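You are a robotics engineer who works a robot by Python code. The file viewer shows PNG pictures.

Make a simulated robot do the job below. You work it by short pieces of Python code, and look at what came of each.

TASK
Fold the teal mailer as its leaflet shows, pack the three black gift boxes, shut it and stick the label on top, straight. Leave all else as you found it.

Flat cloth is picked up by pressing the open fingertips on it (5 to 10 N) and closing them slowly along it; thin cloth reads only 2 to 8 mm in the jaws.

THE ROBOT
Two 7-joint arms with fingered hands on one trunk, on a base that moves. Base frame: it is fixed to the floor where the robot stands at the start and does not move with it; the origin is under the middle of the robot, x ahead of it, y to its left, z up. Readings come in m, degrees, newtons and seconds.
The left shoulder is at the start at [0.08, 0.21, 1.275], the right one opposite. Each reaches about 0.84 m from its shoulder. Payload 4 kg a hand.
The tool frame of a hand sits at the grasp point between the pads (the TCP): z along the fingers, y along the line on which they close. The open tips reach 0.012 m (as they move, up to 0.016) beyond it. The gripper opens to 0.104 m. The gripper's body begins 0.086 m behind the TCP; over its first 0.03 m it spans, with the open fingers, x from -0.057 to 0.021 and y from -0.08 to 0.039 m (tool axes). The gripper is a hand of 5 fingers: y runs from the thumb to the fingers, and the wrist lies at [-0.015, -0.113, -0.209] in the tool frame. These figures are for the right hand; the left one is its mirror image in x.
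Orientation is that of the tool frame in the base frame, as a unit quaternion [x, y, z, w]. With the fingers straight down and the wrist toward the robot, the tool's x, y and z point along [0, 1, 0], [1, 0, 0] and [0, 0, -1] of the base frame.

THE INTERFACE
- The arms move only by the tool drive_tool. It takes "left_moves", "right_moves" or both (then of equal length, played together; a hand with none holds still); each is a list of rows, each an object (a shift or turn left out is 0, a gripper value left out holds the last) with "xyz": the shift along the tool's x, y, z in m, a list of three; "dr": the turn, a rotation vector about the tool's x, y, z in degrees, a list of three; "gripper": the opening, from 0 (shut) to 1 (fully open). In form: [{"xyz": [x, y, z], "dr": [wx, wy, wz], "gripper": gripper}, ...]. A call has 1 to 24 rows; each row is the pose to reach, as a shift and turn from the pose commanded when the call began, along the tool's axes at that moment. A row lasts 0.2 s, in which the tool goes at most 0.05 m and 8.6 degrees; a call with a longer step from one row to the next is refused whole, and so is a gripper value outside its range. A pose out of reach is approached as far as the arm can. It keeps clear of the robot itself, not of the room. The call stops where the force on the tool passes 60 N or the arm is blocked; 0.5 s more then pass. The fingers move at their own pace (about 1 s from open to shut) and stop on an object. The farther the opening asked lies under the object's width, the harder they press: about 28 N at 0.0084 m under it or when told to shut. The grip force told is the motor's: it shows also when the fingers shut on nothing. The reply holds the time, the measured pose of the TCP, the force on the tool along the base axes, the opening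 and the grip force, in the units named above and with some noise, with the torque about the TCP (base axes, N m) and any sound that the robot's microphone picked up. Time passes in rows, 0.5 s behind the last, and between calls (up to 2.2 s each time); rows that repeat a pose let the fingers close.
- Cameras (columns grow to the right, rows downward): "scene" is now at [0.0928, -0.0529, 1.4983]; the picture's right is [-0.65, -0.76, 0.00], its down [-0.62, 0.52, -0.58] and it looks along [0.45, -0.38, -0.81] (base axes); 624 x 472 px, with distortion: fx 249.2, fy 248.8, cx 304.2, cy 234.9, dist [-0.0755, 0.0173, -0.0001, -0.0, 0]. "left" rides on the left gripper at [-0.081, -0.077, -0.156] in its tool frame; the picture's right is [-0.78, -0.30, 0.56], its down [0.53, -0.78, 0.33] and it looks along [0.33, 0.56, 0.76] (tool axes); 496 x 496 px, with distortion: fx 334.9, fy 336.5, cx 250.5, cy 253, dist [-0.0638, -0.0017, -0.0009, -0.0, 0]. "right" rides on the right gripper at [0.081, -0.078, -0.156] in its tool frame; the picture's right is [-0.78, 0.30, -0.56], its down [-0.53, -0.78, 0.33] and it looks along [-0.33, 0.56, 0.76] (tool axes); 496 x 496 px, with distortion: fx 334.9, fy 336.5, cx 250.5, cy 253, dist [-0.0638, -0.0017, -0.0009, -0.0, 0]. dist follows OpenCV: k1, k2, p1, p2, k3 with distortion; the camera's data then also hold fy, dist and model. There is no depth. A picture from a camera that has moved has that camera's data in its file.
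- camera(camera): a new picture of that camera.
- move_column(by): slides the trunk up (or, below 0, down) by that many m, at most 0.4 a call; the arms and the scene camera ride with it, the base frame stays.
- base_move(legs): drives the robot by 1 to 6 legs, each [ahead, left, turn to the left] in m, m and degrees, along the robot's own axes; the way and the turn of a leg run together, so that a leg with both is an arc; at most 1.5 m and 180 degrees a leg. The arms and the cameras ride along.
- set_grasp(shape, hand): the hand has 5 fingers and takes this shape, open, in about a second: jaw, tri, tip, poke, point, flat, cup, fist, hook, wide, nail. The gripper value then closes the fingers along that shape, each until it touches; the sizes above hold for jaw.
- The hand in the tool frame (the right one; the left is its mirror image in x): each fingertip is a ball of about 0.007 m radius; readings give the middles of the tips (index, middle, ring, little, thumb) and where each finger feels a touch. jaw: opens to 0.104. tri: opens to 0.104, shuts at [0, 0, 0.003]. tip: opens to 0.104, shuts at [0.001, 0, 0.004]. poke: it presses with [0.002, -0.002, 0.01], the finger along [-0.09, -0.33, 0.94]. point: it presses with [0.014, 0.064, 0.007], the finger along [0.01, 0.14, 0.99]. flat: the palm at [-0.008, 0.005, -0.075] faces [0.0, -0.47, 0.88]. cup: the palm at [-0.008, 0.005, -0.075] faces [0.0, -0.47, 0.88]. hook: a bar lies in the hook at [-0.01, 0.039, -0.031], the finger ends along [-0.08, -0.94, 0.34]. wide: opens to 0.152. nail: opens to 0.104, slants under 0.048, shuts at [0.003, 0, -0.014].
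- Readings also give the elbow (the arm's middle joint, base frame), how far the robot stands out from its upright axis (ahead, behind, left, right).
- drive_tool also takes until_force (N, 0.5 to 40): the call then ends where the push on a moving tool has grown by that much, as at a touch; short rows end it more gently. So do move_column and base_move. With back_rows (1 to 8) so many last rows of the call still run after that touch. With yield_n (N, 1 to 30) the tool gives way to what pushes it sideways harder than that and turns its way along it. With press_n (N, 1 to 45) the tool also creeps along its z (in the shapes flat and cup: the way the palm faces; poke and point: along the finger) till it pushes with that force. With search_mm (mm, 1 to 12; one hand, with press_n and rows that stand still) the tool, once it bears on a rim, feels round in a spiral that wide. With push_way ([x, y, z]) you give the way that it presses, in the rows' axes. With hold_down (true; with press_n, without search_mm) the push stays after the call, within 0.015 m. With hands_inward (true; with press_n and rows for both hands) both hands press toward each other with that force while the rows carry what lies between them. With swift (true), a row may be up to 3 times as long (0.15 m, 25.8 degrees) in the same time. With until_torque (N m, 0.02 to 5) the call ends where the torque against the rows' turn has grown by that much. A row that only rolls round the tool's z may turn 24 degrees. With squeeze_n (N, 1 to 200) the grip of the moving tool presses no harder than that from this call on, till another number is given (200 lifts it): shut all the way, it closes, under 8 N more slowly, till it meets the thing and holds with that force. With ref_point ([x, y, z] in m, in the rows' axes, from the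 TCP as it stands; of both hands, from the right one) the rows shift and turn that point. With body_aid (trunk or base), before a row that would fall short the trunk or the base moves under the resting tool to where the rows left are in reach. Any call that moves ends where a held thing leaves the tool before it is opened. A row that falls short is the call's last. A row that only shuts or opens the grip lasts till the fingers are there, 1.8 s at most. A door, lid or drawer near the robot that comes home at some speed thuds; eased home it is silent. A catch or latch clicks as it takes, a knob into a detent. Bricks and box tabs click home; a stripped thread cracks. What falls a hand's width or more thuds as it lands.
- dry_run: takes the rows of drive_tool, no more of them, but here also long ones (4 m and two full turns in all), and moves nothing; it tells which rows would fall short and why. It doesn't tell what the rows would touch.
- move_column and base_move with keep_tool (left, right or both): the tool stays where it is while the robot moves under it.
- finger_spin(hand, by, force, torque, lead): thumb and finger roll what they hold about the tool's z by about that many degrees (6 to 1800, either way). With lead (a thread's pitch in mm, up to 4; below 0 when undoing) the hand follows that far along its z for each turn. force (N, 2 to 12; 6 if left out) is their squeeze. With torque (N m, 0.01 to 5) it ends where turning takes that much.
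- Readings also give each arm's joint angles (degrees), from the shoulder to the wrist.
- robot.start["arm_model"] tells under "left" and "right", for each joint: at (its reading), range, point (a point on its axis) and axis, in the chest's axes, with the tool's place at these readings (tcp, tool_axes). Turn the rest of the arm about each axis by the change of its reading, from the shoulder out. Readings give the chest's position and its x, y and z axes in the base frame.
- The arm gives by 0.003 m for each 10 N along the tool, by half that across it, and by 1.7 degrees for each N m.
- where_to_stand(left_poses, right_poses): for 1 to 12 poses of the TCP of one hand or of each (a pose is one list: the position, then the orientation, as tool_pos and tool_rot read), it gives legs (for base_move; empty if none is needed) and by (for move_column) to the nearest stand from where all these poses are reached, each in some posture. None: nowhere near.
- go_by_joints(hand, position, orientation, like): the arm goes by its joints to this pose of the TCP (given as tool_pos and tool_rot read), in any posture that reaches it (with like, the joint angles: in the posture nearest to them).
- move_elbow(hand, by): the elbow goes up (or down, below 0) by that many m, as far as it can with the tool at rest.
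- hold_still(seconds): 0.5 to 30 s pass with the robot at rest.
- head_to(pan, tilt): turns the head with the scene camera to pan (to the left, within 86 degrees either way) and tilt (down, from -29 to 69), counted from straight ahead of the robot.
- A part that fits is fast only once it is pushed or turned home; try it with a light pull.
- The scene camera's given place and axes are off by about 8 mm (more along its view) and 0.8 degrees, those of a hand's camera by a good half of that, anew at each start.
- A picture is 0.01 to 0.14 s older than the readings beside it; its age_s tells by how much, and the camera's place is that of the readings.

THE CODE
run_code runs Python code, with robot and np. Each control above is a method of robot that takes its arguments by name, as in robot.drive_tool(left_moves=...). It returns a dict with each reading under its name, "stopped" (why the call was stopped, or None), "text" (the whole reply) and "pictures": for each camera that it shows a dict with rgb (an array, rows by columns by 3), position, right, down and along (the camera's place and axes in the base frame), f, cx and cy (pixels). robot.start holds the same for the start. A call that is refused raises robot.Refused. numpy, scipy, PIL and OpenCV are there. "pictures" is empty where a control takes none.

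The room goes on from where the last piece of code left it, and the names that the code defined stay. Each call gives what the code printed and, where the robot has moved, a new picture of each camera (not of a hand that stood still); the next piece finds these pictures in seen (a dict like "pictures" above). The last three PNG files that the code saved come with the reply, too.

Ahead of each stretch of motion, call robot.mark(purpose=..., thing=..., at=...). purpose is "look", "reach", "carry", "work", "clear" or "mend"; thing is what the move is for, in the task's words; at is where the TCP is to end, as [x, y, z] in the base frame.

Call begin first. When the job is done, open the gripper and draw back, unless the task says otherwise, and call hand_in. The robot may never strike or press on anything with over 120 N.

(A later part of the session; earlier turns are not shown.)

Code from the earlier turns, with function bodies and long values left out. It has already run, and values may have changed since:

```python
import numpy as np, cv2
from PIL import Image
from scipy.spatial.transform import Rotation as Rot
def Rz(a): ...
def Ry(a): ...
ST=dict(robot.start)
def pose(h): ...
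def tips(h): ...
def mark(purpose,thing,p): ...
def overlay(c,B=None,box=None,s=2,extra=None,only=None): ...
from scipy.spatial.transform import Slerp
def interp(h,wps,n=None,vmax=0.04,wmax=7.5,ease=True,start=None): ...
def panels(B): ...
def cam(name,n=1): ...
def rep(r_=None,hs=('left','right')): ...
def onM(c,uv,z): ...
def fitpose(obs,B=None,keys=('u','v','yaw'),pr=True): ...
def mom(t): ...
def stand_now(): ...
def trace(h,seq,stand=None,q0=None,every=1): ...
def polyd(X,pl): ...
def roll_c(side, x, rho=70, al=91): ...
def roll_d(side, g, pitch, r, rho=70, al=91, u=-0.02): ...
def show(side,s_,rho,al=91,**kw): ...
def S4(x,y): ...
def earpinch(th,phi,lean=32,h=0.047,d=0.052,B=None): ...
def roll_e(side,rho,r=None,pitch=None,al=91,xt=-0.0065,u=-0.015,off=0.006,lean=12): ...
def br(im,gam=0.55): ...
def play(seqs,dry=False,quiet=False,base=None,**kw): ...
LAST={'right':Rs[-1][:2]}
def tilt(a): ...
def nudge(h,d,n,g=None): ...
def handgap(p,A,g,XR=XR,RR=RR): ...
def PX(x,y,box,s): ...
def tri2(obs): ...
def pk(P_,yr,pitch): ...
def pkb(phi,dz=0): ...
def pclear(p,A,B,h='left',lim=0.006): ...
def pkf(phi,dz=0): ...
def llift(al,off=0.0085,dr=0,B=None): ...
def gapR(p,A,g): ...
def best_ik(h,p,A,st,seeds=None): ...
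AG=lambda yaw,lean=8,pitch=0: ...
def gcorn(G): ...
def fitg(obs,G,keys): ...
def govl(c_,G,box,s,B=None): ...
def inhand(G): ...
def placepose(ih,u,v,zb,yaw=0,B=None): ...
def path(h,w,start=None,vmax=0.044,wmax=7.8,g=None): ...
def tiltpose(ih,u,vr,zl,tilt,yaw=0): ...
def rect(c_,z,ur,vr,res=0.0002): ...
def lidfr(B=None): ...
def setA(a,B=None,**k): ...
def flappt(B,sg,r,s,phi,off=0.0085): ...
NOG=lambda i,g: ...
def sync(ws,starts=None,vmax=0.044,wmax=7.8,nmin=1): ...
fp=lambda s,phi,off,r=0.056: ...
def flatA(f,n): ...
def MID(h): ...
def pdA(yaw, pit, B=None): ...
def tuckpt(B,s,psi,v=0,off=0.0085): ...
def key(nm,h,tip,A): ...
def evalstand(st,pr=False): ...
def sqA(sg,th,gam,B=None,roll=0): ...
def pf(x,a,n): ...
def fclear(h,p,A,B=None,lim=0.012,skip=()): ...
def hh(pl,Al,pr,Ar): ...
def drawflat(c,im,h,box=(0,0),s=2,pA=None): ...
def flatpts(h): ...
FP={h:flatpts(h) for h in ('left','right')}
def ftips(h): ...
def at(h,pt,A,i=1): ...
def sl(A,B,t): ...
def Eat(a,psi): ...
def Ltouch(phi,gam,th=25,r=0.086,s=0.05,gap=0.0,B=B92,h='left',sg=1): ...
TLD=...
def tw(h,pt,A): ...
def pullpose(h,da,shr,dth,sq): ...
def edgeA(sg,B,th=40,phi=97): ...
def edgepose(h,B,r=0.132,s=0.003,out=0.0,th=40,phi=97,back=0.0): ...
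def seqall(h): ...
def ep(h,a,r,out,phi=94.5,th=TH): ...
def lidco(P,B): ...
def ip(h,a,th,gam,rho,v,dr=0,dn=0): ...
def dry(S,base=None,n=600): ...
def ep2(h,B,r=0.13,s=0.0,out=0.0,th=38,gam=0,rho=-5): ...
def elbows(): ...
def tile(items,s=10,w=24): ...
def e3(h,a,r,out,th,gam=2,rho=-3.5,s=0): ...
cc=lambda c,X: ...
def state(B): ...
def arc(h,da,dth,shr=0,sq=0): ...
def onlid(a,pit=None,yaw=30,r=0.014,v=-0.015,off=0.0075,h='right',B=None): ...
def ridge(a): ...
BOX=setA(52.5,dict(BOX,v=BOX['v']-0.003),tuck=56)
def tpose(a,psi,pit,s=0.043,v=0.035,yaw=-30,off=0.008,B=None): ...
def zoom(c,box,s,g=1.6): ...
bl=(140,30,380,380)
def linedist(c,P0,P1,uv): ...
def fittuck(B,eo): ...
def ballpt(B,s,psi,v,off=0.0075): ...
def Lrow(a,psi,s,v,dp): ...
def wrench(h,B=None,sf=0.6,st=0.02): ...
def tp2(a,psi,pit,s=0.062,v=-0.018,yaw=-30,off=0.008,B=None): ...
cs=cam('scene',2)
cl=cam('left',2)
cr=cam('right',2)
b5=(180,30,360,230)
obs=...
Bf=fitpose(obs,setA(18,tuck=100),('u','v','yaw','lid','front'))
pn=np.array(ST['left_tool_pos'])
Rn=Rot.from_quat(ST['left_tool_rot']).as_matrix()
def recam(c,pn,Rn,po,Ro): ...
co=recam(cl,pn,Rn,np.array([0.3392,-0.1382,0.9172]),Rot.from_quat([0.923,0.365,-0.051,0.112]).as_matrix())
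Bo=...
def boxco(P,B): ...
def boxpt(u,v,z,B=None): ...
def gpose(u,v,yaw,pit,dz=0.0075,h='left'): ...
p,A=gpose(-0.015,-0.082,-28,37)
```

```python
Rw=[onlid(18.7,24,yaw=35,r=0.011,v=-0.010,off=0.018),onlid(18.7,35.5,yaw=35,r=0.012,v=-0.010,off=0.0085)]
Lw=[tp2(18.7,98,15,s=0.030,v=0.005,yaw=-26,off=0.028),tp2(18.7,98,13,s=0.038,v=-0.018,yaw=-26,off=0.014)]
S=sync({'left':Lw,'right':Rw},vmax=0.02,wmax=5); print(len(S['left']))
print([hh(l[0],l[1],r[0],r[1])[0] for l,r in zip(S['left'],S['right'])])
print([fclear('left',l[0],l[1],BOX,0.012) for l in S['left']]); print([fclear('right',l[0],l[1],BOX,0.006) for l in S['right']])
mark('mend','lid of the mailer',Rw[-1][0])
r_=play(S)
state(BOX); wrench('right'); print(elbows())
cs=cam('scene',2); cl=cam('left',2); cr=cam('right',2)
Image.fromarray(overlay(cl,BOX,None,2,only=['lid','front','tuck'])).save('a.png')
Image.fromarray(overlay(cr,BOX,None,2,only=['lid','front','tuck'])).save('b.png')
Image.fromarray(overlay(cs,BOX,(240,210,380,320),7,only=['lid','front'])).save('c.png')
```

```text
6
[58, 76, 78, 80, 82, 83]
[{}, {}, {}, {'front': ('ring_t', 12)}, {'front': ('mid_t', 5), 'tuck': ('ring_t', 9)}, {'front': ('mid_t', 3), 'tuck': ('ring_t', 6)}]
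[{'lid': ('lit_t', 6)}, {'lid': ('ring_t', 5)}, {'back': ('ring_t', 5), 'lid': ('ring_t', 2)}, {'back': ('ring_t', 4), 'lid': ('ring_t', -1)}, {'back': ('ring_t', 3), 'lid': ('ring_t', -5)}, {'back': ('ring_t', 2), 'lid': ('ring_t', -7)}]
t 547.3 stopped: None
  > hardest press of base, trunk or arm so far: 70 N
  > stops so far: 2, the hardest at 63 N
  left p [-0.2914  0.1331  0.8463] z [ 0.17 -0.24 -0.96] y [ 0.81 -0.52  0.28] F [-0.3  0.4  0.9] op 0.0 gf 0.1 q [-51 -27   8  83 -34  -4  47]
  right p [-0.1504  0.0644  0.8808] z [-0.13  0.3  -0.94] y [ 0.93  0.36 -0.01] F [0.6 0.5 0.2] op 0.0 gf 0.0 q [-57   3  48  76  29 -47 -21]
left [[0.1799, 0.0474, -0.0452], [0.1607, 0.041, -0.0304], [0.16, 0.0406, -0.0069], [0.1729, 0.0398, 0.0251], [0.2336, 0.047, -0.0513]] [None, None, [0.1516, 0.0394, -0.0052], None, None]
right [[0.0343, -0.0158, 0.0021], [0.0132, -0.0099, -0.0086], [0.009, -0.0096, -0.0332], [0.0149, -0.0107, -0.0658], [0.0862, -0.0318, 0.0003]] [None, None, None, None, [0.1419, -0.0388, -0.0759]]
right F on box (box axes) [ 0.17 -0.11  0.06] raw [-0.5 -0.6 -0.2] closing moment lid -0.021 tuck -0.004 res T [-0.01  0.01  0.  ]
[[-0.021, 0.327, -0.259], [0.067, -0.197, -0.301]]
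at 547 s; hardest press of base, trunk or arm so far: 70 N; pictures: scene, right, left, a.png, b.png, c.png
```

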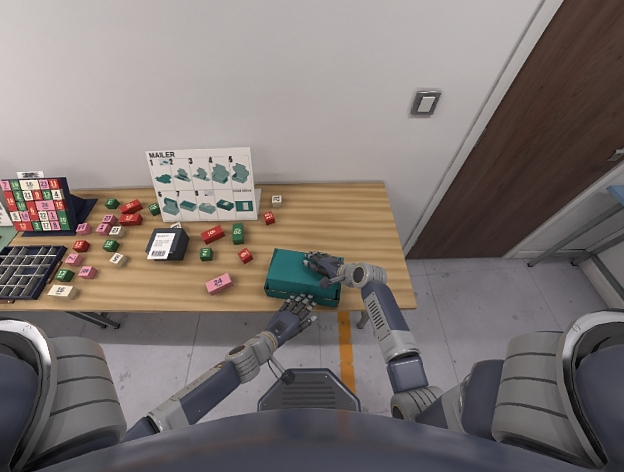

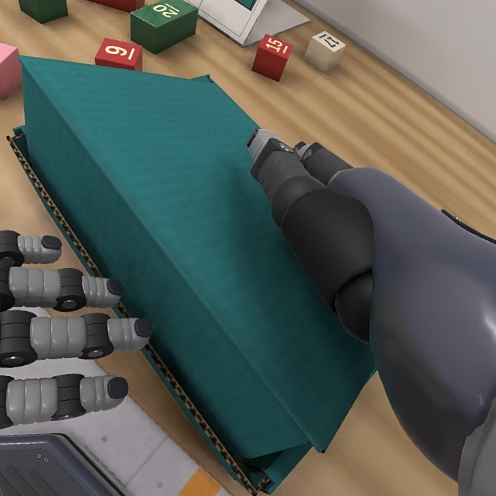

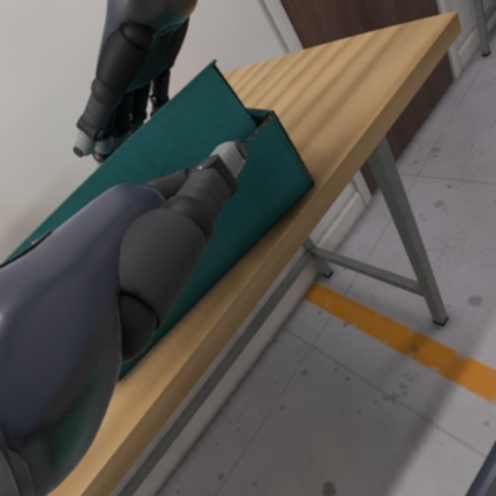

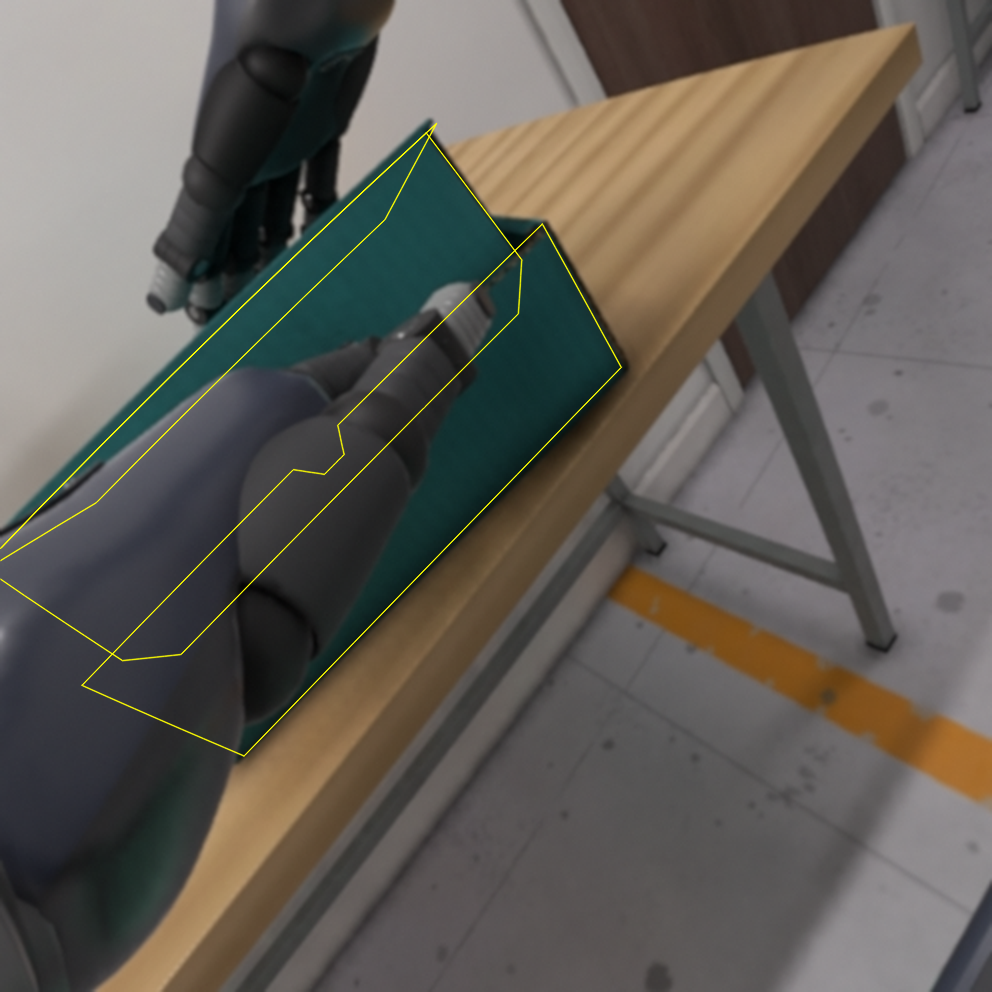

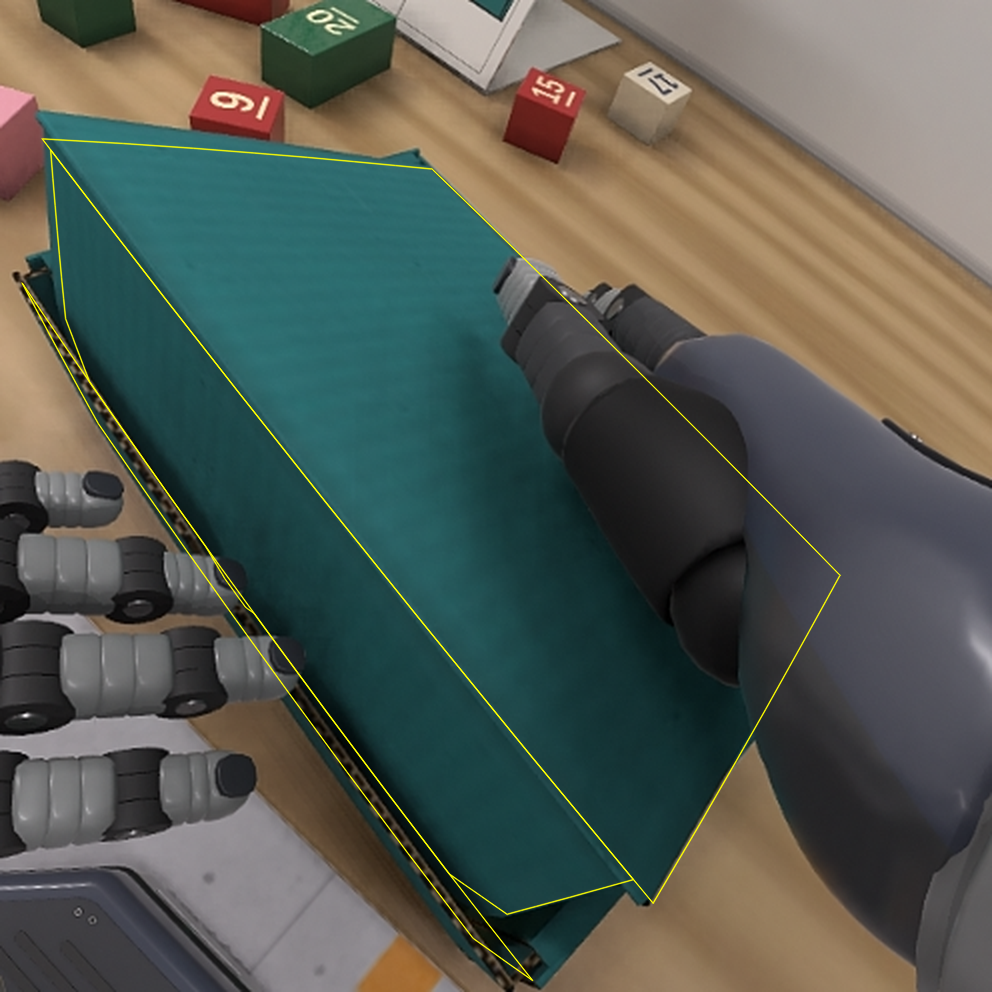

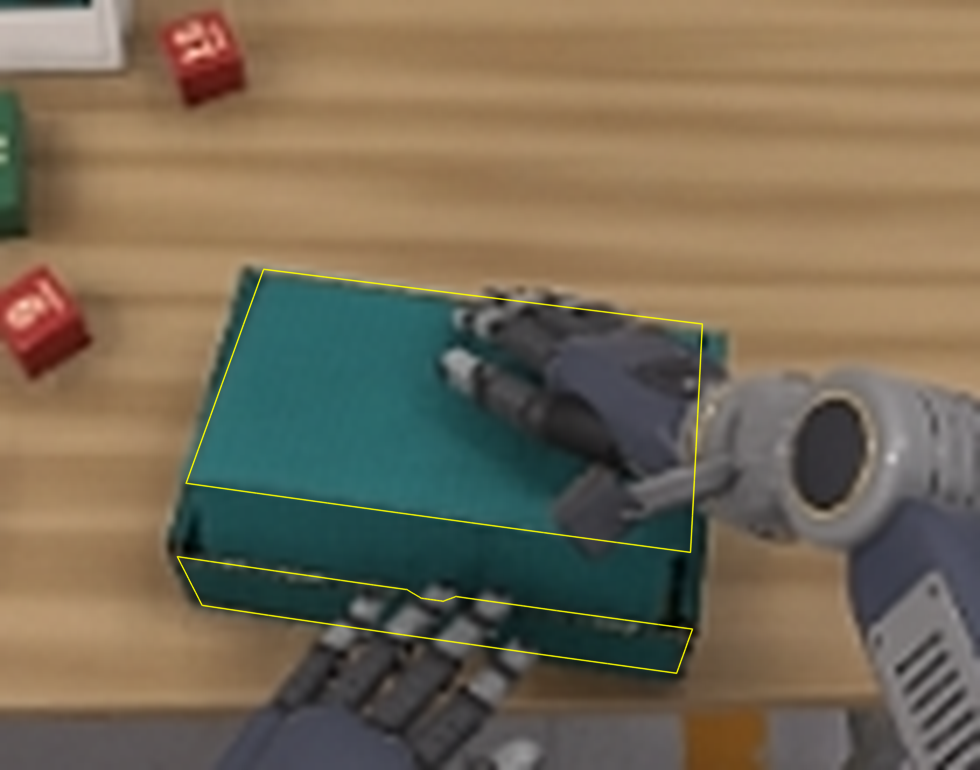

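```python
BOX.update(u=-0.1125,front=84.8); BOX.update(setA(20.3,tuck=97))
ub=Rz(BOX['yaw'])@[1,0,0]; vb=Rz(BOX['yaw'])@[0,1,0]
pL,AL=LAST['left']; pR,AR=LAST['right']
mark('mend','tuck of the mailer',pL+0.009*ub)
r_=play({'left':[(pL+0.002*ub*(i+1)+[0,0,0.0008*(i+1)],AL,None) for i in range(2)],'right':[(pR+[0,0,-0.003*(i+1)],AR,None) for i in range(2)]},base=dict(LAST),quiet=True)
rep(r_,('right',)); pL,AL=LAST['left']
r_=play({'left':[(pL+0.0015*ub*(i+1),AL,None) for i in range(6)]},base=dict(LAST),until_force=2.5)
state(BOX); wrench('right'); wrench('left'); print(pose('left')[0]-pL)
```

```text
t 548.4 stopped: None
  > right_touch: [-, [-0.0107, 0.1054, -0.0146], [-0.033, 0.0964, -0.0196], -, -]
  > hardest press of base, trunk or arm so far: 70 N
  > stops so far: 2, the hardest at 63 N
  right p [-0.1517  0.0666  0.8764] z [-0.12  0.3  -0.95] y [ 0.93  0.36 -0.01] F [-0.8  0.5  2. ] op 0.0 gf 0.0 q [-57   3  48  74  30 -46 -22]
t 549.7 stopped: stopped in row 4 (left hand): the force on the tool changed by as much as was asked; the commanded pose now lies on the row's line, as far along as the tool got
  > left_touch: [-, -, [0.0364, 0.1062, -0.0236], -, -]
  > hardest press of base, trunk or arm so far: 70 N
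  > stops so far: 2, the hardest at 63 N
  > stopped in row 4 (left hand): the force on the tool changed by as much as was asked; the commanded pose now lies on the row's line, as far along as the tool got
  left p [-0.2841  0.1321  0.8478] z [ 0.17 -0.24 -0.96] y [ 0.81 -0.52  0.28] F [0.1 0.9 0.4] op 0.0 gf 0.1 q [-54 -26  10  83 -33  -5  47]
left [[0.171, 0.048, -0.0447], [0.1515, 0.0469, -0.0288], [0.1507, 0.0412, -0.0046], [0.1644, 0.0403, 0.0255], [0.2248, 0.0492, -0.0509]] [None, None, [0.1429, 0.0366, -0.0056], None, None]
right [[0.0341, -0.0121, 0.0041], [0.0119, -0.007, -0.0073], [0.0076, -0.0063, -0.0311], [0.0146, -0.0077, -0.0638], [0.0867, -0.0259, 0.0023]] [None, [0.0122, -0.0016, -0.0064], [0.008, 0.0001, -0.0309], None, None]
right F on box (box axes) [-1.53 -0.18 -1.99] raw [-1.6  0.1 -2.1] closing moment lid 0.025 tuck -0.336 res T [-0. -0. -0.]
left F on box (box axes) [ 0.06  0.14 -0.32] raw [ 0.1 -0.9 -0.4] closing moment lid 0.046 tuck 0.004 res T [-0.06  0.01 -0.02]
[ 0.0019  0.0001 -0.001 ]
at 550 s; hardest press of base, trunk or arm so far: 70 N; pictures: scene, right, left
```

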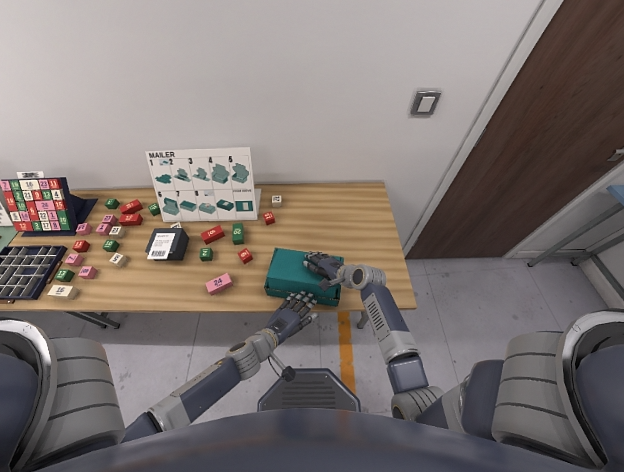

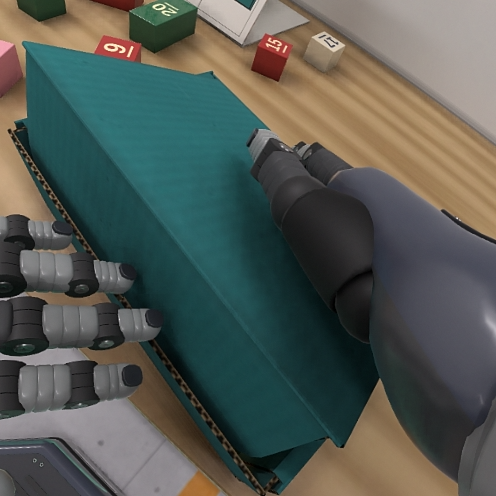

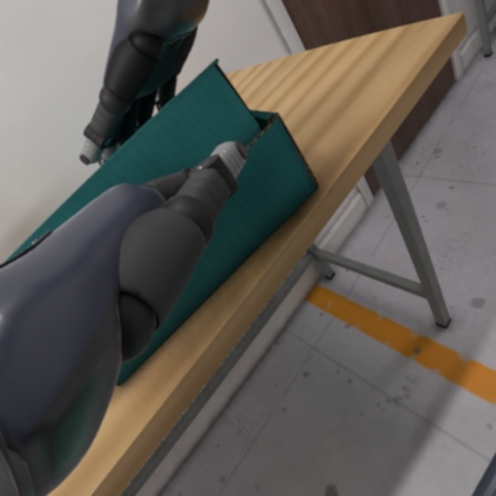

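```python
pL,AL=pose('left'); Tl=np.array(ST['left_fingertips'][2]); a0=21.5
c0=lidco(pL+AL@Tl,setA(a0))[0]; print(c0)
def lidpt(a,r,n_,v):
    H,d,n,vv,hw,L=lidfr(setA(a)); return H+r*d+n_*n+v*vv
As=np.r_[21.7,22.2,np.linspace(24,35,6)]; ins=[0.0015,0.003,0.0035,0.004,0.004,0.004,0.004,0.004]
sl_=[(lidpt(a,c0[0]-i_,c0[1],c0[2])-AL@Tl,AL,None) for a,i_ in zip(As,ins)]
pR,AR=LAST['right']; Rq=onlid(34,37.5,yaw=35,r=0.0115,v=-0.008,off=0.004); print(Rq[0]-pR)
sr_=[(pR+(Rq[0]-pR)*t,Slerp([0,1],Rot.from_matrix([AR,Rq[1]]))(t).as_matrix(),None) for t in [0,0,0.15,0.3,0.5,0.7,0.85,1]]
mark('mend','lid of the mailer',sl_[-1][0])
r_=play({'left':sl_,'right':sr_},base={'right':LAST['right']})
B9=setA(34,tuck=100); state(B9); wrench('right',B9); wrench('left',B9)
cs=cam('scene',2); cl=cam('left',2); cr=cam('right',2)
Image.fromarray(overlay(cl,B9,None,2,only=['lid','front','tuck'])).save('a.png')
Image.fromarray(overlay(cr,B9,None,2,only=['lid','front','tuck'])).save('b.png')
```

```text
[ 0.1498  0.0444 -0.0046]
[0.0003 0.0018 0.0074]
t 551.8 stopped: None
  > left_touch: [-, -, [0.037, 0.1042, -0.0213], -, -]
  > right_touch: [-, [-0.0105, 0.1034, -0.0143], [-0.033, 0.0947, -0.019], -, [0.0256, 0.0029, -0.0651]]
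  > hardest press of base, trunk or arm so far: 70 N
  > stops so far: 2, the hardest at 63 N
  left p [-0.2738  0.1307  0.8816] z [ 0.18 -0.24 -0.95] y [ 0.81 -0.52  0.28] F [-3.5  1.4  0.9] op 0.0 gf 0.0 q [-65 -28  16  90 -27 -12  47]
  right p [-0.1481  0.0657  0.8838] z [-0.14  0.31 -0.94] y [ 0.94  0.35 -0.03] F [ 3.5 -1.5  2. ] op 0.0 gf 0.0 q [-56   4  49  75  28 -49 -20]
left [[0.1652, 0.0562, -0.0434], [0.1474, 0.0478, -0.0279], [0.1474, 0.0424, -0.005], [0.161, 0.044, 0.0257], [0.2174, 0.0673, -0.0507]] [None, None, [0.1403, 0.0382, -0.0046], None, None]
right [[0.0349, -0.0097, 0.0031], [0.0123, -0.0083, -0.0089], [0.0081, -0.0076, -0.0317], [0.0151, -0.0089, -0.0648], [0.0892, -0.0125, 0.0015]] [None, [0.0127, -0.0034, -0.0081], [0.008, -0.0028, -0.0322], None, [0.1258, -0.0029, -0.0424]]
right F on box (box axes) [-3.5   0.78 -2.24] raw [-3.6  0.9 -2. ] closing moment lid 0.192 tuck -0.383 res T [0.01 0.01 0.  ]
left F on box (box axes) [ 3.62 -0.79 -0.74] raw [ 3.7 -0.8 -0.9] closing moment lid -0.068 tuck 0.145 res T [ 0. -0.  0.]
at 552 s; hardest press of base, trunk or arm so far: 70 N; pictures: scene, right, left, a.png, b.png
```

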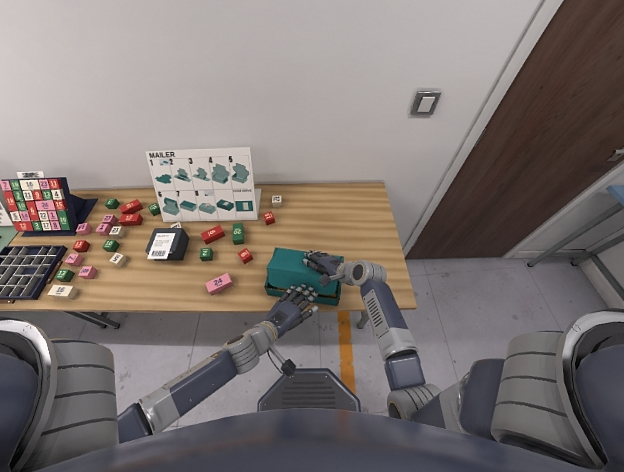

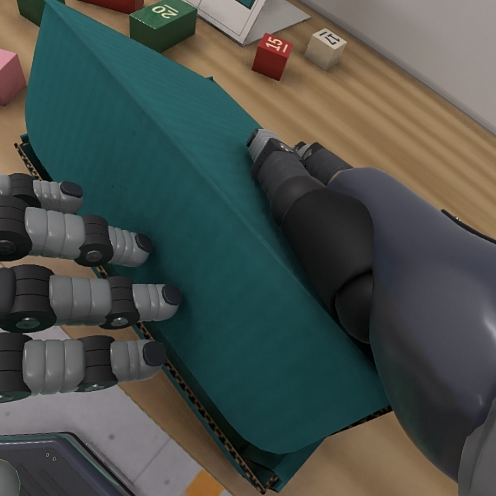

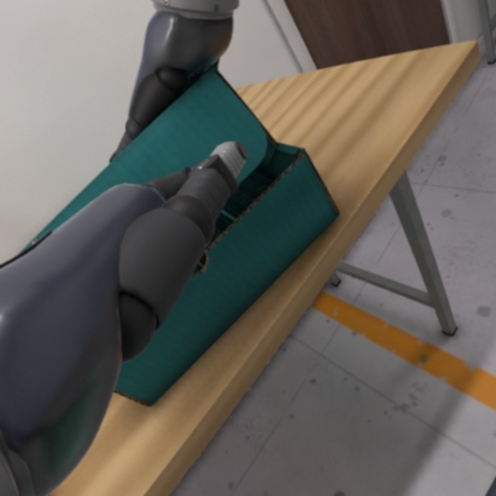

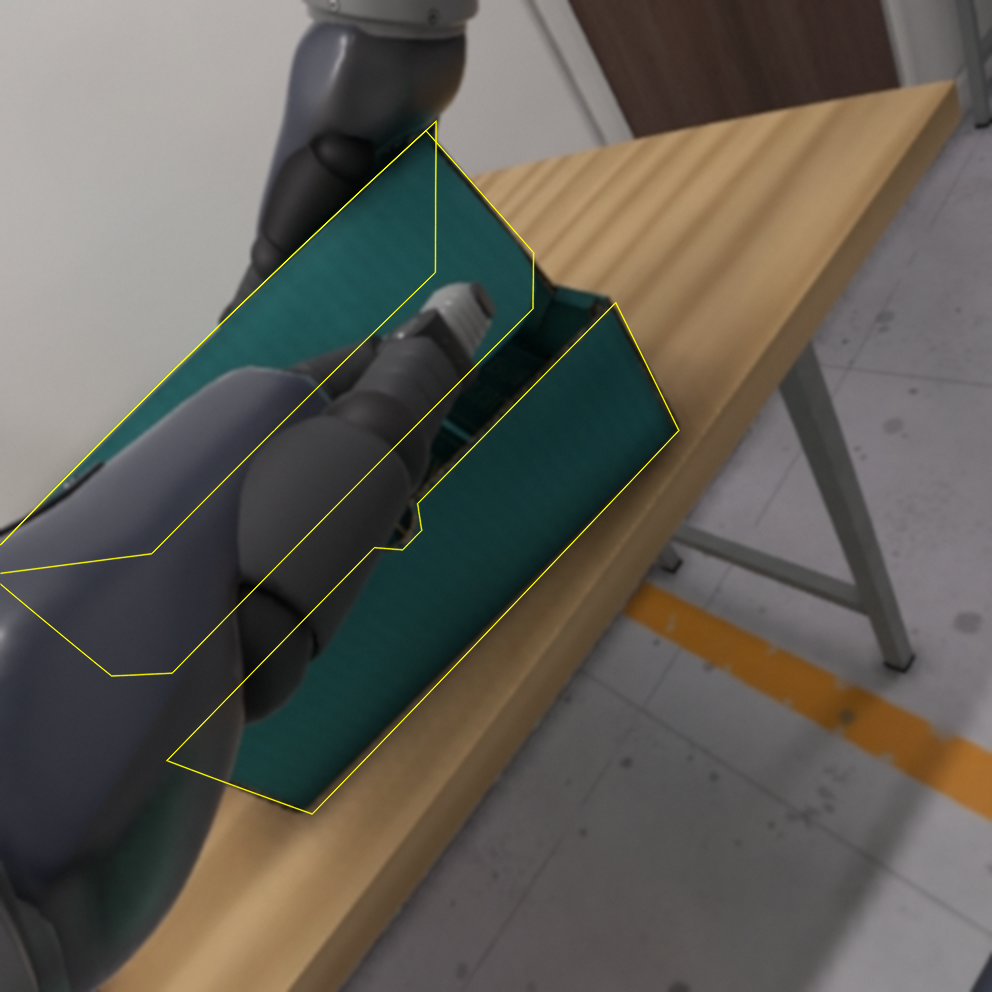

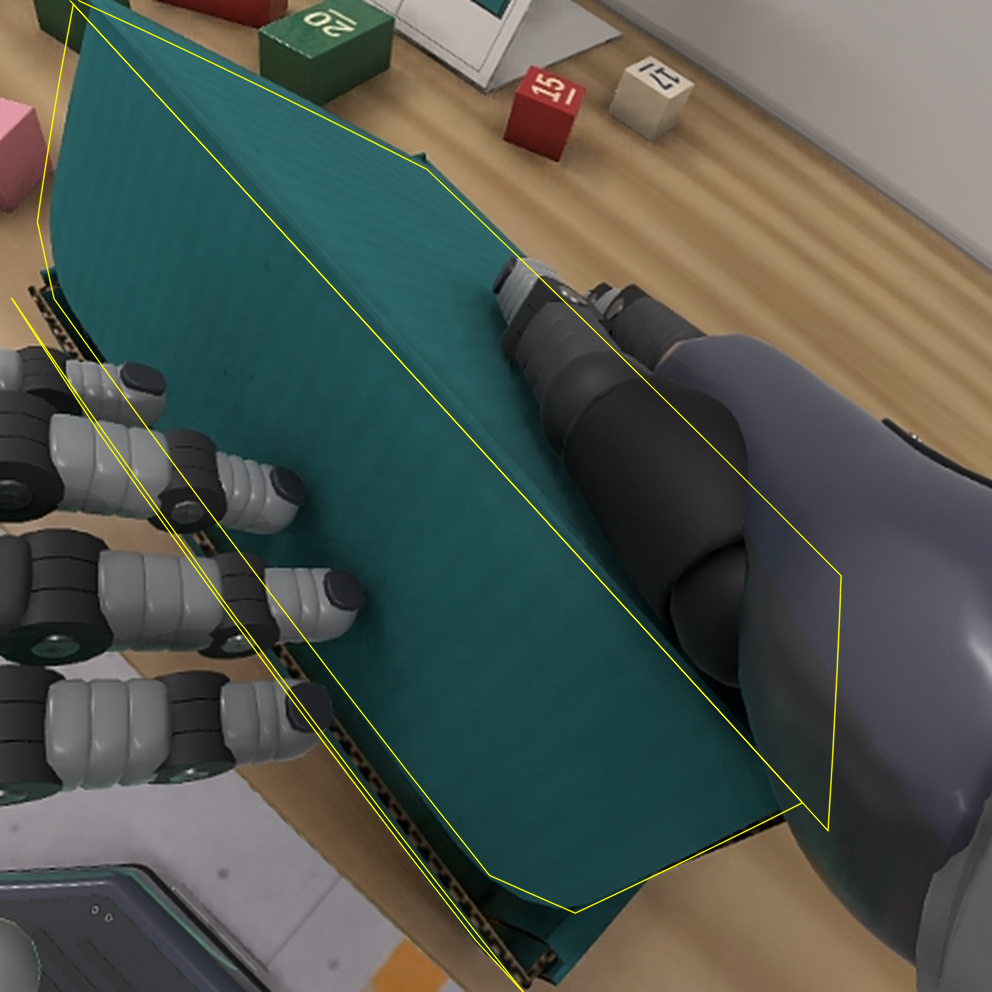

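```python
BOX.update(u=-0.1112,yaw=-9.8,front=86.8); BOX.update(setA(34.5,tuck=100))
pL,AL=LAST['left']; pR,AR=LAST['right']
Lw=[tp2(34.5,ps,pt,s=0.044,v=-0.017,yaw=-26,off=o) for ps,pt,o in ((88,15,0.007),(74,18,0.008),(60,22,0.010))]
print(np.round(Lw[0][0]-pL,4))
def Ltip(u,v,z,yaw,pit):
    A=pdA(yaw,pit); return boxpt(u,v,z)-A@TLD['left'][1],A
Lw2=[Ltip(-0.115,-0.035,0.958,-27,25),Ltip(-0.137,-0.04,0.947,-29,29)]
s1=path('left',Lw+Lw2,start=(pL,AL),vmax=0.013,wmax=4,g=NOG); n1=len(s1)
r1=[(pR+np.array([0,0,0.0045])*min(1,(i+1)/5),AR,None) for i in range(n1)]
def rid(a): return lidpt(a,0.148,0,0)
Rb=r1[-1][0]
r2=[(Rb+rid(a)-rid(35.5),AR,None) for a in np.linspace(35.5,51,9)[1:]]
s2=[(p,A,None) for p,A,g in interp('left',[Ltip(-0.135,-0.05,0.937,-32,39)],8,0.02,7.5,True,s1[-1][:2])]
S={'left':s1+s2,'right':r1+r2}; print(n1,[hh(l[0],l[1],r[0],r[1])[0] for l,r in zip(S['left'],S['right'])])
print(fclear('right',*r2[-1][:2],setA(51,tuck=61),0.02),fclear('left',*s2[-1][:2],setA(51,tuck=61),0.03),fclear('left',*s1[-1][:2],setA(35,tuck=60),0.03))
trace('right',r2,every=4); trace('left',s2,every=7)
play(S,dry=True,base=dict(LAST))
```

```text
[-0.0098  0.0047  0.0096]
10 [52, 55, 56, 56, 56, 62, 72, 83, 92, 97, 101, 105, 109, 113, 117, 120, 124, 128]
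{'lid': ('thenar', 5), 'tuck': ('thenar', 5), 'fr': ('palm', 16)} {} {'tuck': ('ring_t', 21)}
0 [-53   7  50  75  26 -55 -22] 0.0 0.0 elb [-0.51 -0.08  1.12] wr [-0.21 -0.05  1.09]
4 [-51  10  50  76  24 -58 -23] 0.0 0.0 elb [-0.5  -0.06  1.12] wr [-0.2  -0.06  1.1 ]
7 [-49  12  51  76  23 -61 -24] 0.0 0.0 elb [-0.49 -0.05  1.13] wr [-0.19 -0.06  1.11]
0 [-85 -40  22 108   1 -31  41] 0.0 0.0 elb [-0.53  0.52  1.2 ] wr [-0.41  0.26  1.12]
7 [-100  -41   34  107   22  -37   36] 0.0 0.0 elb [-0.48  0.53  1.21] wr [-0.37  0.26  1.14]
DRY 18 every row is in reach
at 552 s; hardest press of base, trunk or arm so far: 70 N; pictures: scene
```

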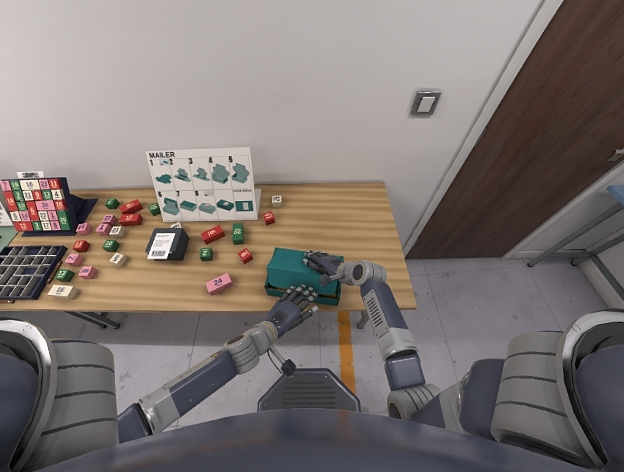

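```python
cth=np.array([0.0256,0.003,-0.065]); r2=[]
for t in np.linspace(0,1,9)[1:]:
    A=Rz(BOX['yaw'])@Ry(37.5)@Rz(8*t)@Ry(-37.5)@Rz(-BOX['yaw'])@AR
    r2.append((Rb+AR@cth+rid(35.5+15.5*t)-rid(35.5)-A@cth,A,None))
trace('right',r2,every=7)
S={'left':s1+s2,'right':r1+r2}
mark('mend','lid of the mailer',r2[-1][0])
r_=play(S,base=dict(LAST))
B9=setA(50,tuck=61); state(B9); wrench('right',B9); print(elbows())
cs=cam('scene',2); cl=cam('left',3); cr=cam('right',2)
Image.fromarray(overlay(cl,B9,None,2,only=['lid','front','tuck','fr'])).save('a.png')
Image.fromarray(overlay(cs,B9,(240,210,380,320),7,only=['lid','front','tuck'])).save('b.png')
zoom(cl,(120,40,360,300),4,2).save('c.png')
```

```text
0 [-53   7  50  75  28 -55 -24] 0.0 0.0 elb [-0.51 -0.08  1.12] wr [-0.21 -0.06  1.09]
7 [-44  15  51  71  29 -65 -37] 0.0 0.0 elb [-0.47 -0.05  1.13] wr [-0.17 -0.07  1.1 ]
t 555.9 stopped: None
  > hardest press of base, trunk or arm so far: 70 N
  > stops so far: 2, the hardest at 63 N
  left p [-0.3476  0.1327  0.9334] z [-0.29 -0.2  -0.94] y [ 0.78 -0.61 -0.11] F [-0.7  1.3 -0.3] op 0.0 gf 0.1 q [-93 -39  32 108  25 -39  28]
  right p [-0.1238  0.0667  0.9189] z [-0.18  0.36 -0.91] y [0.89 0.46 0.01] F [ 0.1  0.6 -0.5] op 0.0 gf 0.1 q [-46  13  51  74  31 -62 -36]
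left [[0.2, 0.1355, -0.0622], [0.1795, 0.1297, -0.0501], [0.1762, 0.1306, -0.0274], [0.1861, 0.1253, 0.005], [0.2534, 0.1398, -0.0644]] [None, None, [0.168, 0.1238, -0.0274], None, None]
right [[0.0555, -0.0371, 0.0161], [0.0332, -0.0441, 0.0081], [0.0244, -0.0458, -0.0147], [0.0267, -0.0451, -0.048], [0.1072, -0.0245, 0.0068]] [None, [0.0311, -0.0375, 0.0084], [0.023, -0.0395, -0.0147], None, [0.1337, -0.0087, -0.0428]]
right F on box (box axes) [-0.05  0.   -0.04] raw [-0.1 -0.6  0.5] closing moment lid 0.004 tuck -0.005 res T [-0.    0.01  0.01]
[[0.076, 0.411, -0.222], [0.104, -0.159, -0.296]]
at 556 s; hardest press of base, trunk or arm so far: 70 N; pictures: scene, right, left, a.png, b.png, c.png
```

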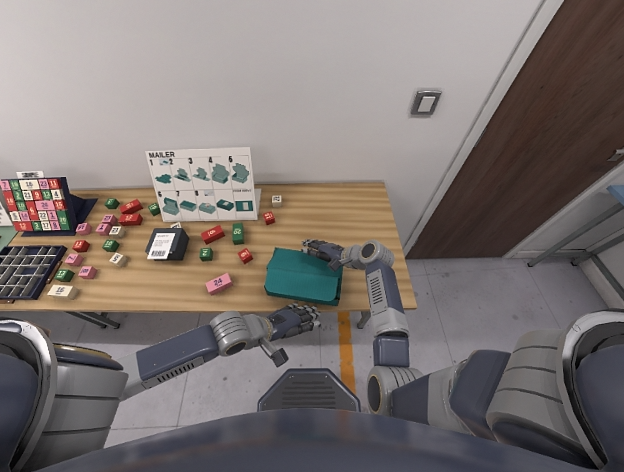

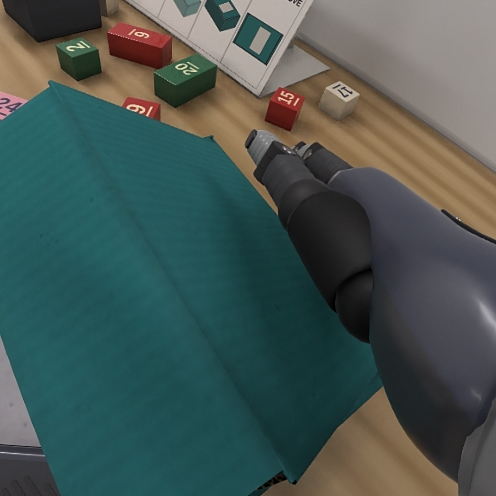

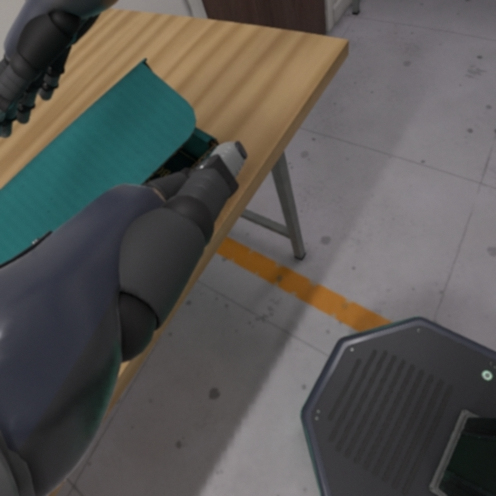

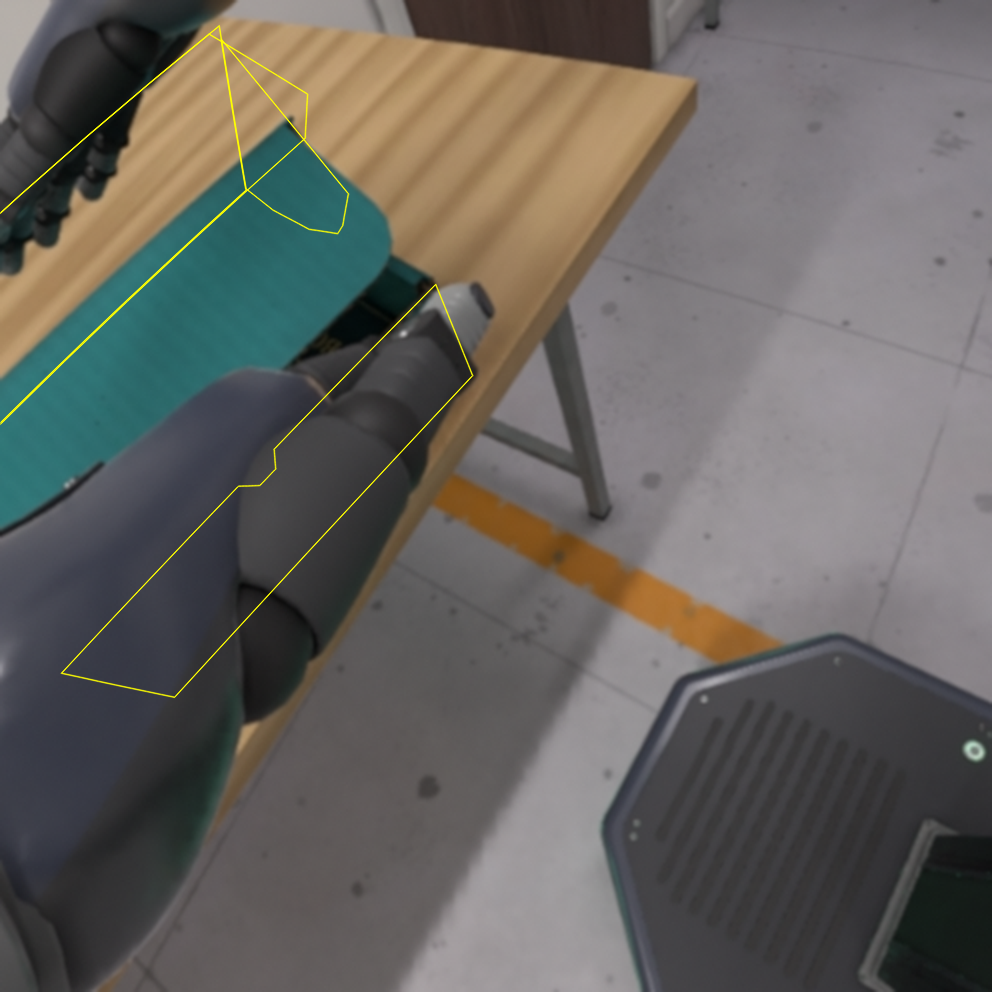

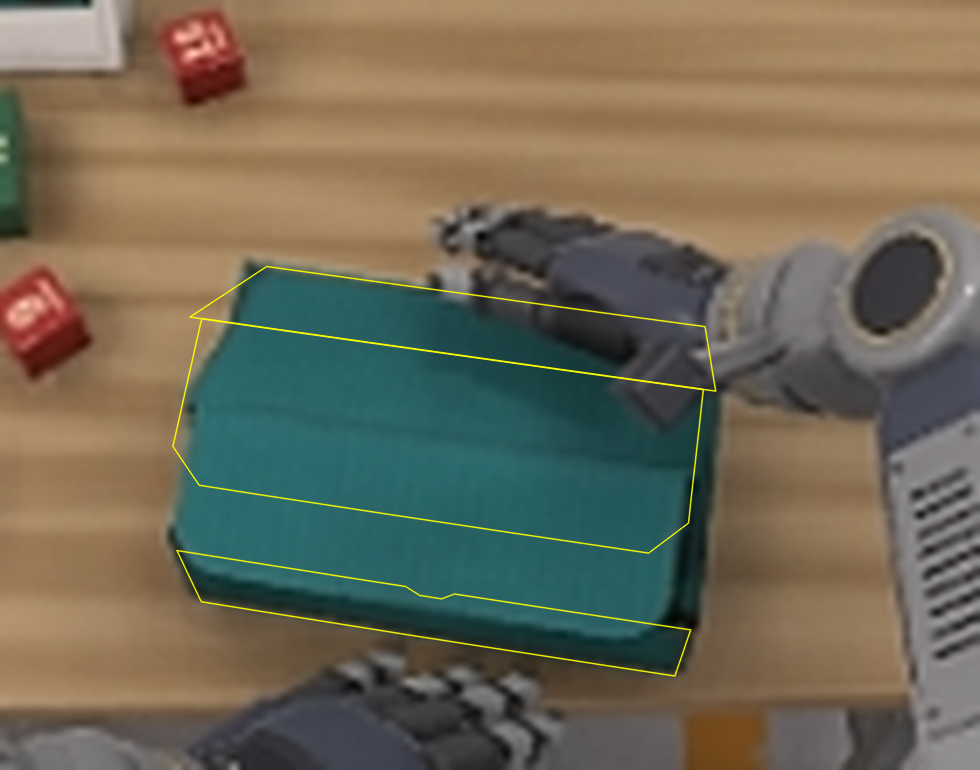

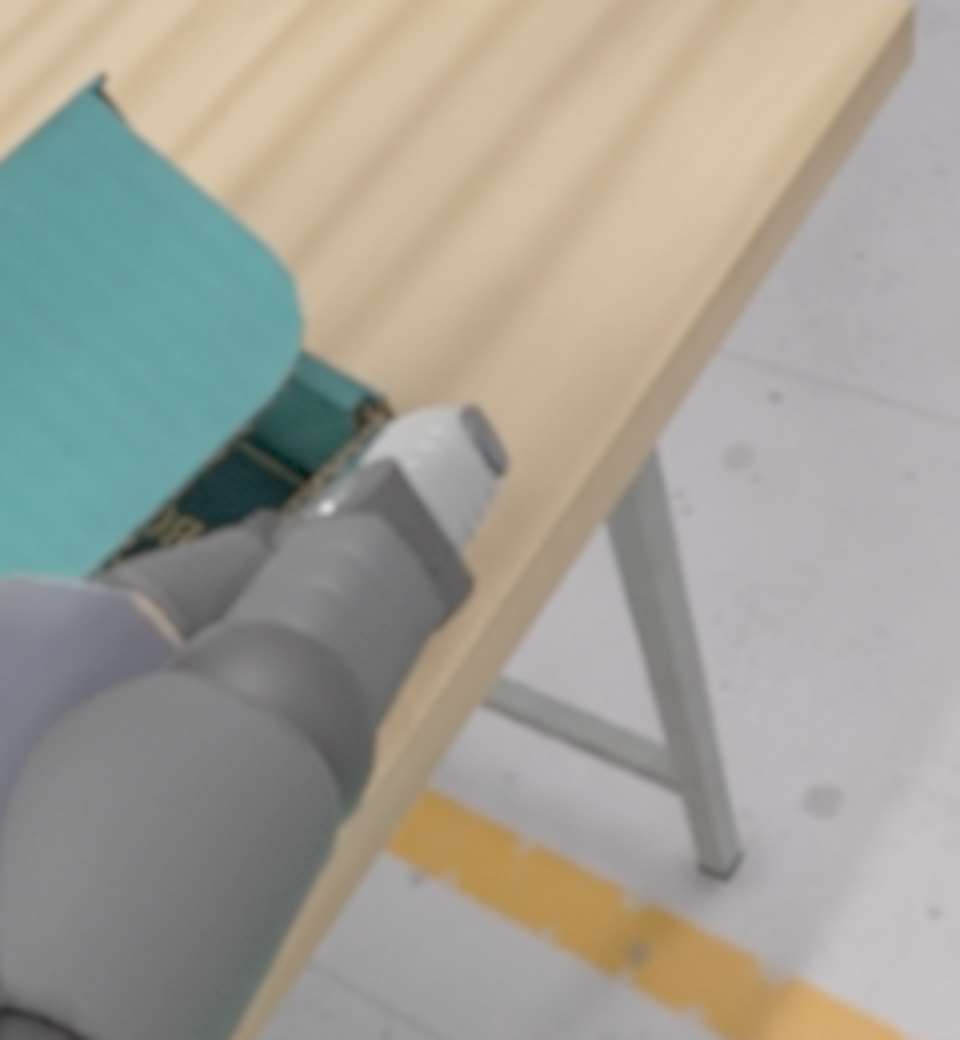

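```python
b4=(120,40,360,300)
obs=[(cl,PX(104,74,b4,4),'lid',3),(cl,PX(390,408,b4,4),'front',7),(cr,np.array([50.5,81]),'lid',2),(cr,np.array([294,485.5]),'lid',3),(cr,np.array([212,136]),'back',2),
     (cs,PX(247,261,(240,210),7),'ol',2),(cs,PX(186,408,(240,210),7),'lid',2),(cs,PX(168,538,(240,210),7),'front',2),(cs,PX(678,674,(240,210),7),'front',0)]
Bf=fitpose(obs,setA(35,tuck=60),('u','v','yaw','lid')); print('a',180-Bf['back']-Bf['lid'])
Bf=fittuck(Bf,[(cl,PX(240,432,b4,4)),(cl,PX(110,555,b4,4)),(cr,np.array([3,345])),(cr,np.array([50,490]))])
BOX.update(Bf)
def ftk(p,A,B):
    P,R_,N=FP['left']; d=polyd(p+P@A.T,panels(B)['tuck'])-R_; return d.min(),N[d.argmin()]
for a,ps,pit in ((35,BOX['tuck'],30),(43,57,31),(52,55,32)):
    Bx=setA(a,tuck=ps); T=boxco(panels(Bx)['tuck'][3],BOX)[0]
    for z in np.arange(T[2]-0.06,T[2],0.001):
        p,A=Ltip(T[0]+0.02,-0.06,z,-32,pit); d,nm=ftk(p,A,Bx)
        if d<0.001: break
    print(a,T,round(z,3),nm,fclear('left',p,A,Bx,0.015),hh(p,A,*pose('right')))
print(boxco(tips('left'),BOX))
print('G1 gold line',[boxco(onM(cl,PX(x,y,b4,4),0.838),BOX)[0].tolist() for x,y in ((243,444),(300,480))],'edge',[boxco(onM(cl,PX(x,y,b4,4),0.838),BOX)[0].tolist() for x,y in ((252,438),(308,473))],'wall',[boxco(onM(cl,PX(x,y,b4,4),0.882),BOX)[0].tolist() for x,y in ((300,372),(352,410))])
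```

```text
{'u': np.float64(-0.11), 'v': np.float64(0.1062), 'yaw': np.float64(-10.2963), 'lid': np.float64(56.4003)} res [ 3.  -1.6 -0.   0.1 -1.1  0.1 -0.2 -1.   2.8  1.5  0.4 -0.2 -0.1 -1.
  1.3  1.  -0.5  0.1]
a 34.35327215315632
tuck [55.7204] [ 2.   1.2 -3.2  3.8]
35 [-0.1125  0.0928  0.942 ] 0.908 ring {'tuck': ('ring', 1)} (119, 'mid_t', 'thenar')
43 [-0.1018  0.0928  0.9663] 0.931 ring {'tuck': ('ring', 1)} (96, 'mid_t', 'thenar')
52 [-0.0864  0.0928  0.9957] 0.961 ring {'tuck': ('ring', 0)} (65, 'mid_t', 'thenar')
[[-0.1558 -0.063   0.9469]
 [-0.1383 -0.0508  0.935 ]
 [-0.137  -0.028   0.9318]
 [-0.1396  0.0044  0.9429]
 [-0.1934 -0.0656  0.9851]]
G1 gold line [[-0.0099, -0.1074, 0.838], [-0.0353, -0.1077, 0.838]] edge [[-0.0107, -0.1104, 0.838], [-0.0356, -0.1107, 0.838]] wall [[-0.0525, -0.1153, 0.882], [-0.0737, -0.1137, 0.882]]
at 556 s; hardest press of base, trunk or arm so far: 70 N; pictures: none, as the robot has not moved
```

```python
Lw=[Ltip(-0.125,-0.055,0.911,-32,32),Ltip(-0.096,-0.06,0.902,-32,30),Ltip(-0.090,-0.06,0.914,-32,30),Ltip(-0.082,-0.06,0.931,-32,31),Ltip(-0.066,-0.06,0.961,-32,32)]
sl_=path('left',Lw,vmax=0.014,wmax=5,g=NOG); print(len(sl_))
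for p,A,g in sl_[:9]: print(boxco(p+A@TLD['left'][1],BOX)[0],fclear('left',p,A,BOX,0.012))
trace('left',sl_,every=4)
play({'left':sl_},dry=True)
Gp=gpose(-0.012,-0.083,-32,39); print(fclear('left',*Gp,setA(52,tuck=56),0.02),boxco(Gp[0]+TLD['left']@Gp[1].T,BOX),hh(*Gp,*pose('right')))
```

```text
13
[-0.1351 -0.0517  0.9311] {}
[-0.1328 -0.0526  0.9217] {}
[-0.129  -0.0538  0.9147] {}
[-0.1243 -0.0552  0.9104] {}
[-0.1142 -0.0573  0.9054] {}
[-0.1017 -0.0594  0.9021] {'tuck': ('ring', 10)}
[-0.0937 -0.06    0.9042] {'tuck': ('ring', 2)}
[-0.0888 -0.06    0.9164] {'tuck': ('ring_t', -9)}
[-0.0842 -0.06    0.9264] {'tuck': ('ring_t', -9)}
0 [-92 -38  31 106  23 -37  27] 0.0 0.0 elb [-0.51  0.52  1.2 ] wr [-0.37  0.26  1.13]
4 [-90 -34  29  96  16 -27  26] 0.0 0.0 elb [-0.52  0.5   1.18] wr [-0.37  0.25  1.08]
8 [-96 -32  38  98  21 -31  23] 0.0 0.0 elb [-0.5   0.49  1.18] wr [-0.35  0.24  1.1 ]
12 [-101  -33   46  103   27  -40   21] 0.0 0.0 elb [-0.49  0.49  1.18] wr [-0.32  0.24  1.14]
DRY 13 every row is in reach
{'front': ('th', 6), 'tuck': ('wrist', 9), 'orr': ('th', 18), 'ir': ('th', 13), 'table': ('ring_t', 32)} [[-0.0296 -0.0966  0.8586]
 [-0.012  -0.083   0.8455]
 [-0.0103 -0.06    0.8426]
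 [-0.0167 -0.027   0.8494]
 [-0.0698 -0.097   0.8927]] (86, 'palm', 'th')
at 556 s; hardest press of base, trunk or arm so far: 70 N; pictures: scene
```

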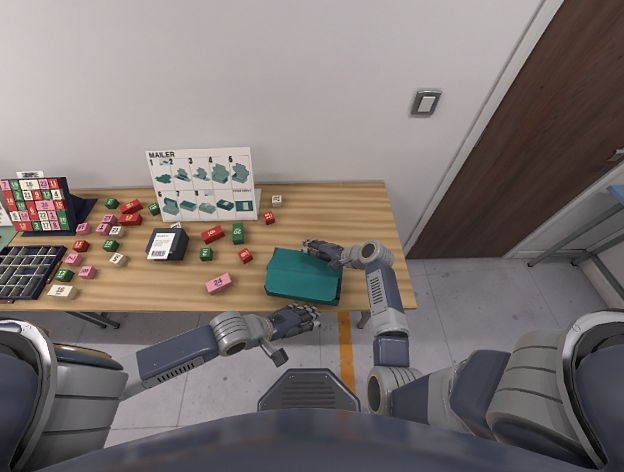

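```python
mark('mend','lid of the mailer',Lw[-1][0])
r_=play({'left':sl_})
B9=setA(52,tuck=54); wrench('left',B9); rep(None,('right',)); print(elbows())
cs=cam('scene',2); cl=cam('left',3); cr=cam('right',2)
Image.fromarray(overlay(cl,B9,None,2,only=['lid','front','tuck','fr'])).save('a.png')
Image.fromarray(overlay(cs,B9,(240,210,380,320),7,only=['lid','front','tuck'])).save('b.png')
zoom(cl,(120,40,360,300),4,2).save('c.png')
```

```text
t 558.9 stopped: None
  > left_touch: [-, -, -, [0.053, 0.0563, -0.0621], -]
  > hardest press of base, trunk or arm so far: 70 N
  > stops so far: 2, the hardest at 63 N
  left p [-0.2809  0.1123  0.9432] z [-0.16 -0.22 -0.96] y [ 0.79 -0.62  0.01] F [-0.5  0.5 -0.6] op 0.0 gf 0.2 q [-88 -28  42 103  28 -43  10]
left F on box (box axes) [ 0.52 -0.07  0.37] raw [ 0.5 -0.4  0.6] closing moment lid -0.118 tuck -0.022 res T [-0.  0.  0.]
  right p [-0.1236  0.0663  0.9186] z [-0.18  0.36 -0.91] y [0.89 0.46 0.01] F [ 0.9 -0.5  0.5] op 0.0 gf 0.0 q [-46  13  51  73  31 -62 -36]
[[0.06, 0.361, -0.258], [0.103, -0.16, -0.293]]
at 559 s; hardest press of base, trunk or arm so far: 70 N; pictures: scene, left, a.png, b.png, c.png
```

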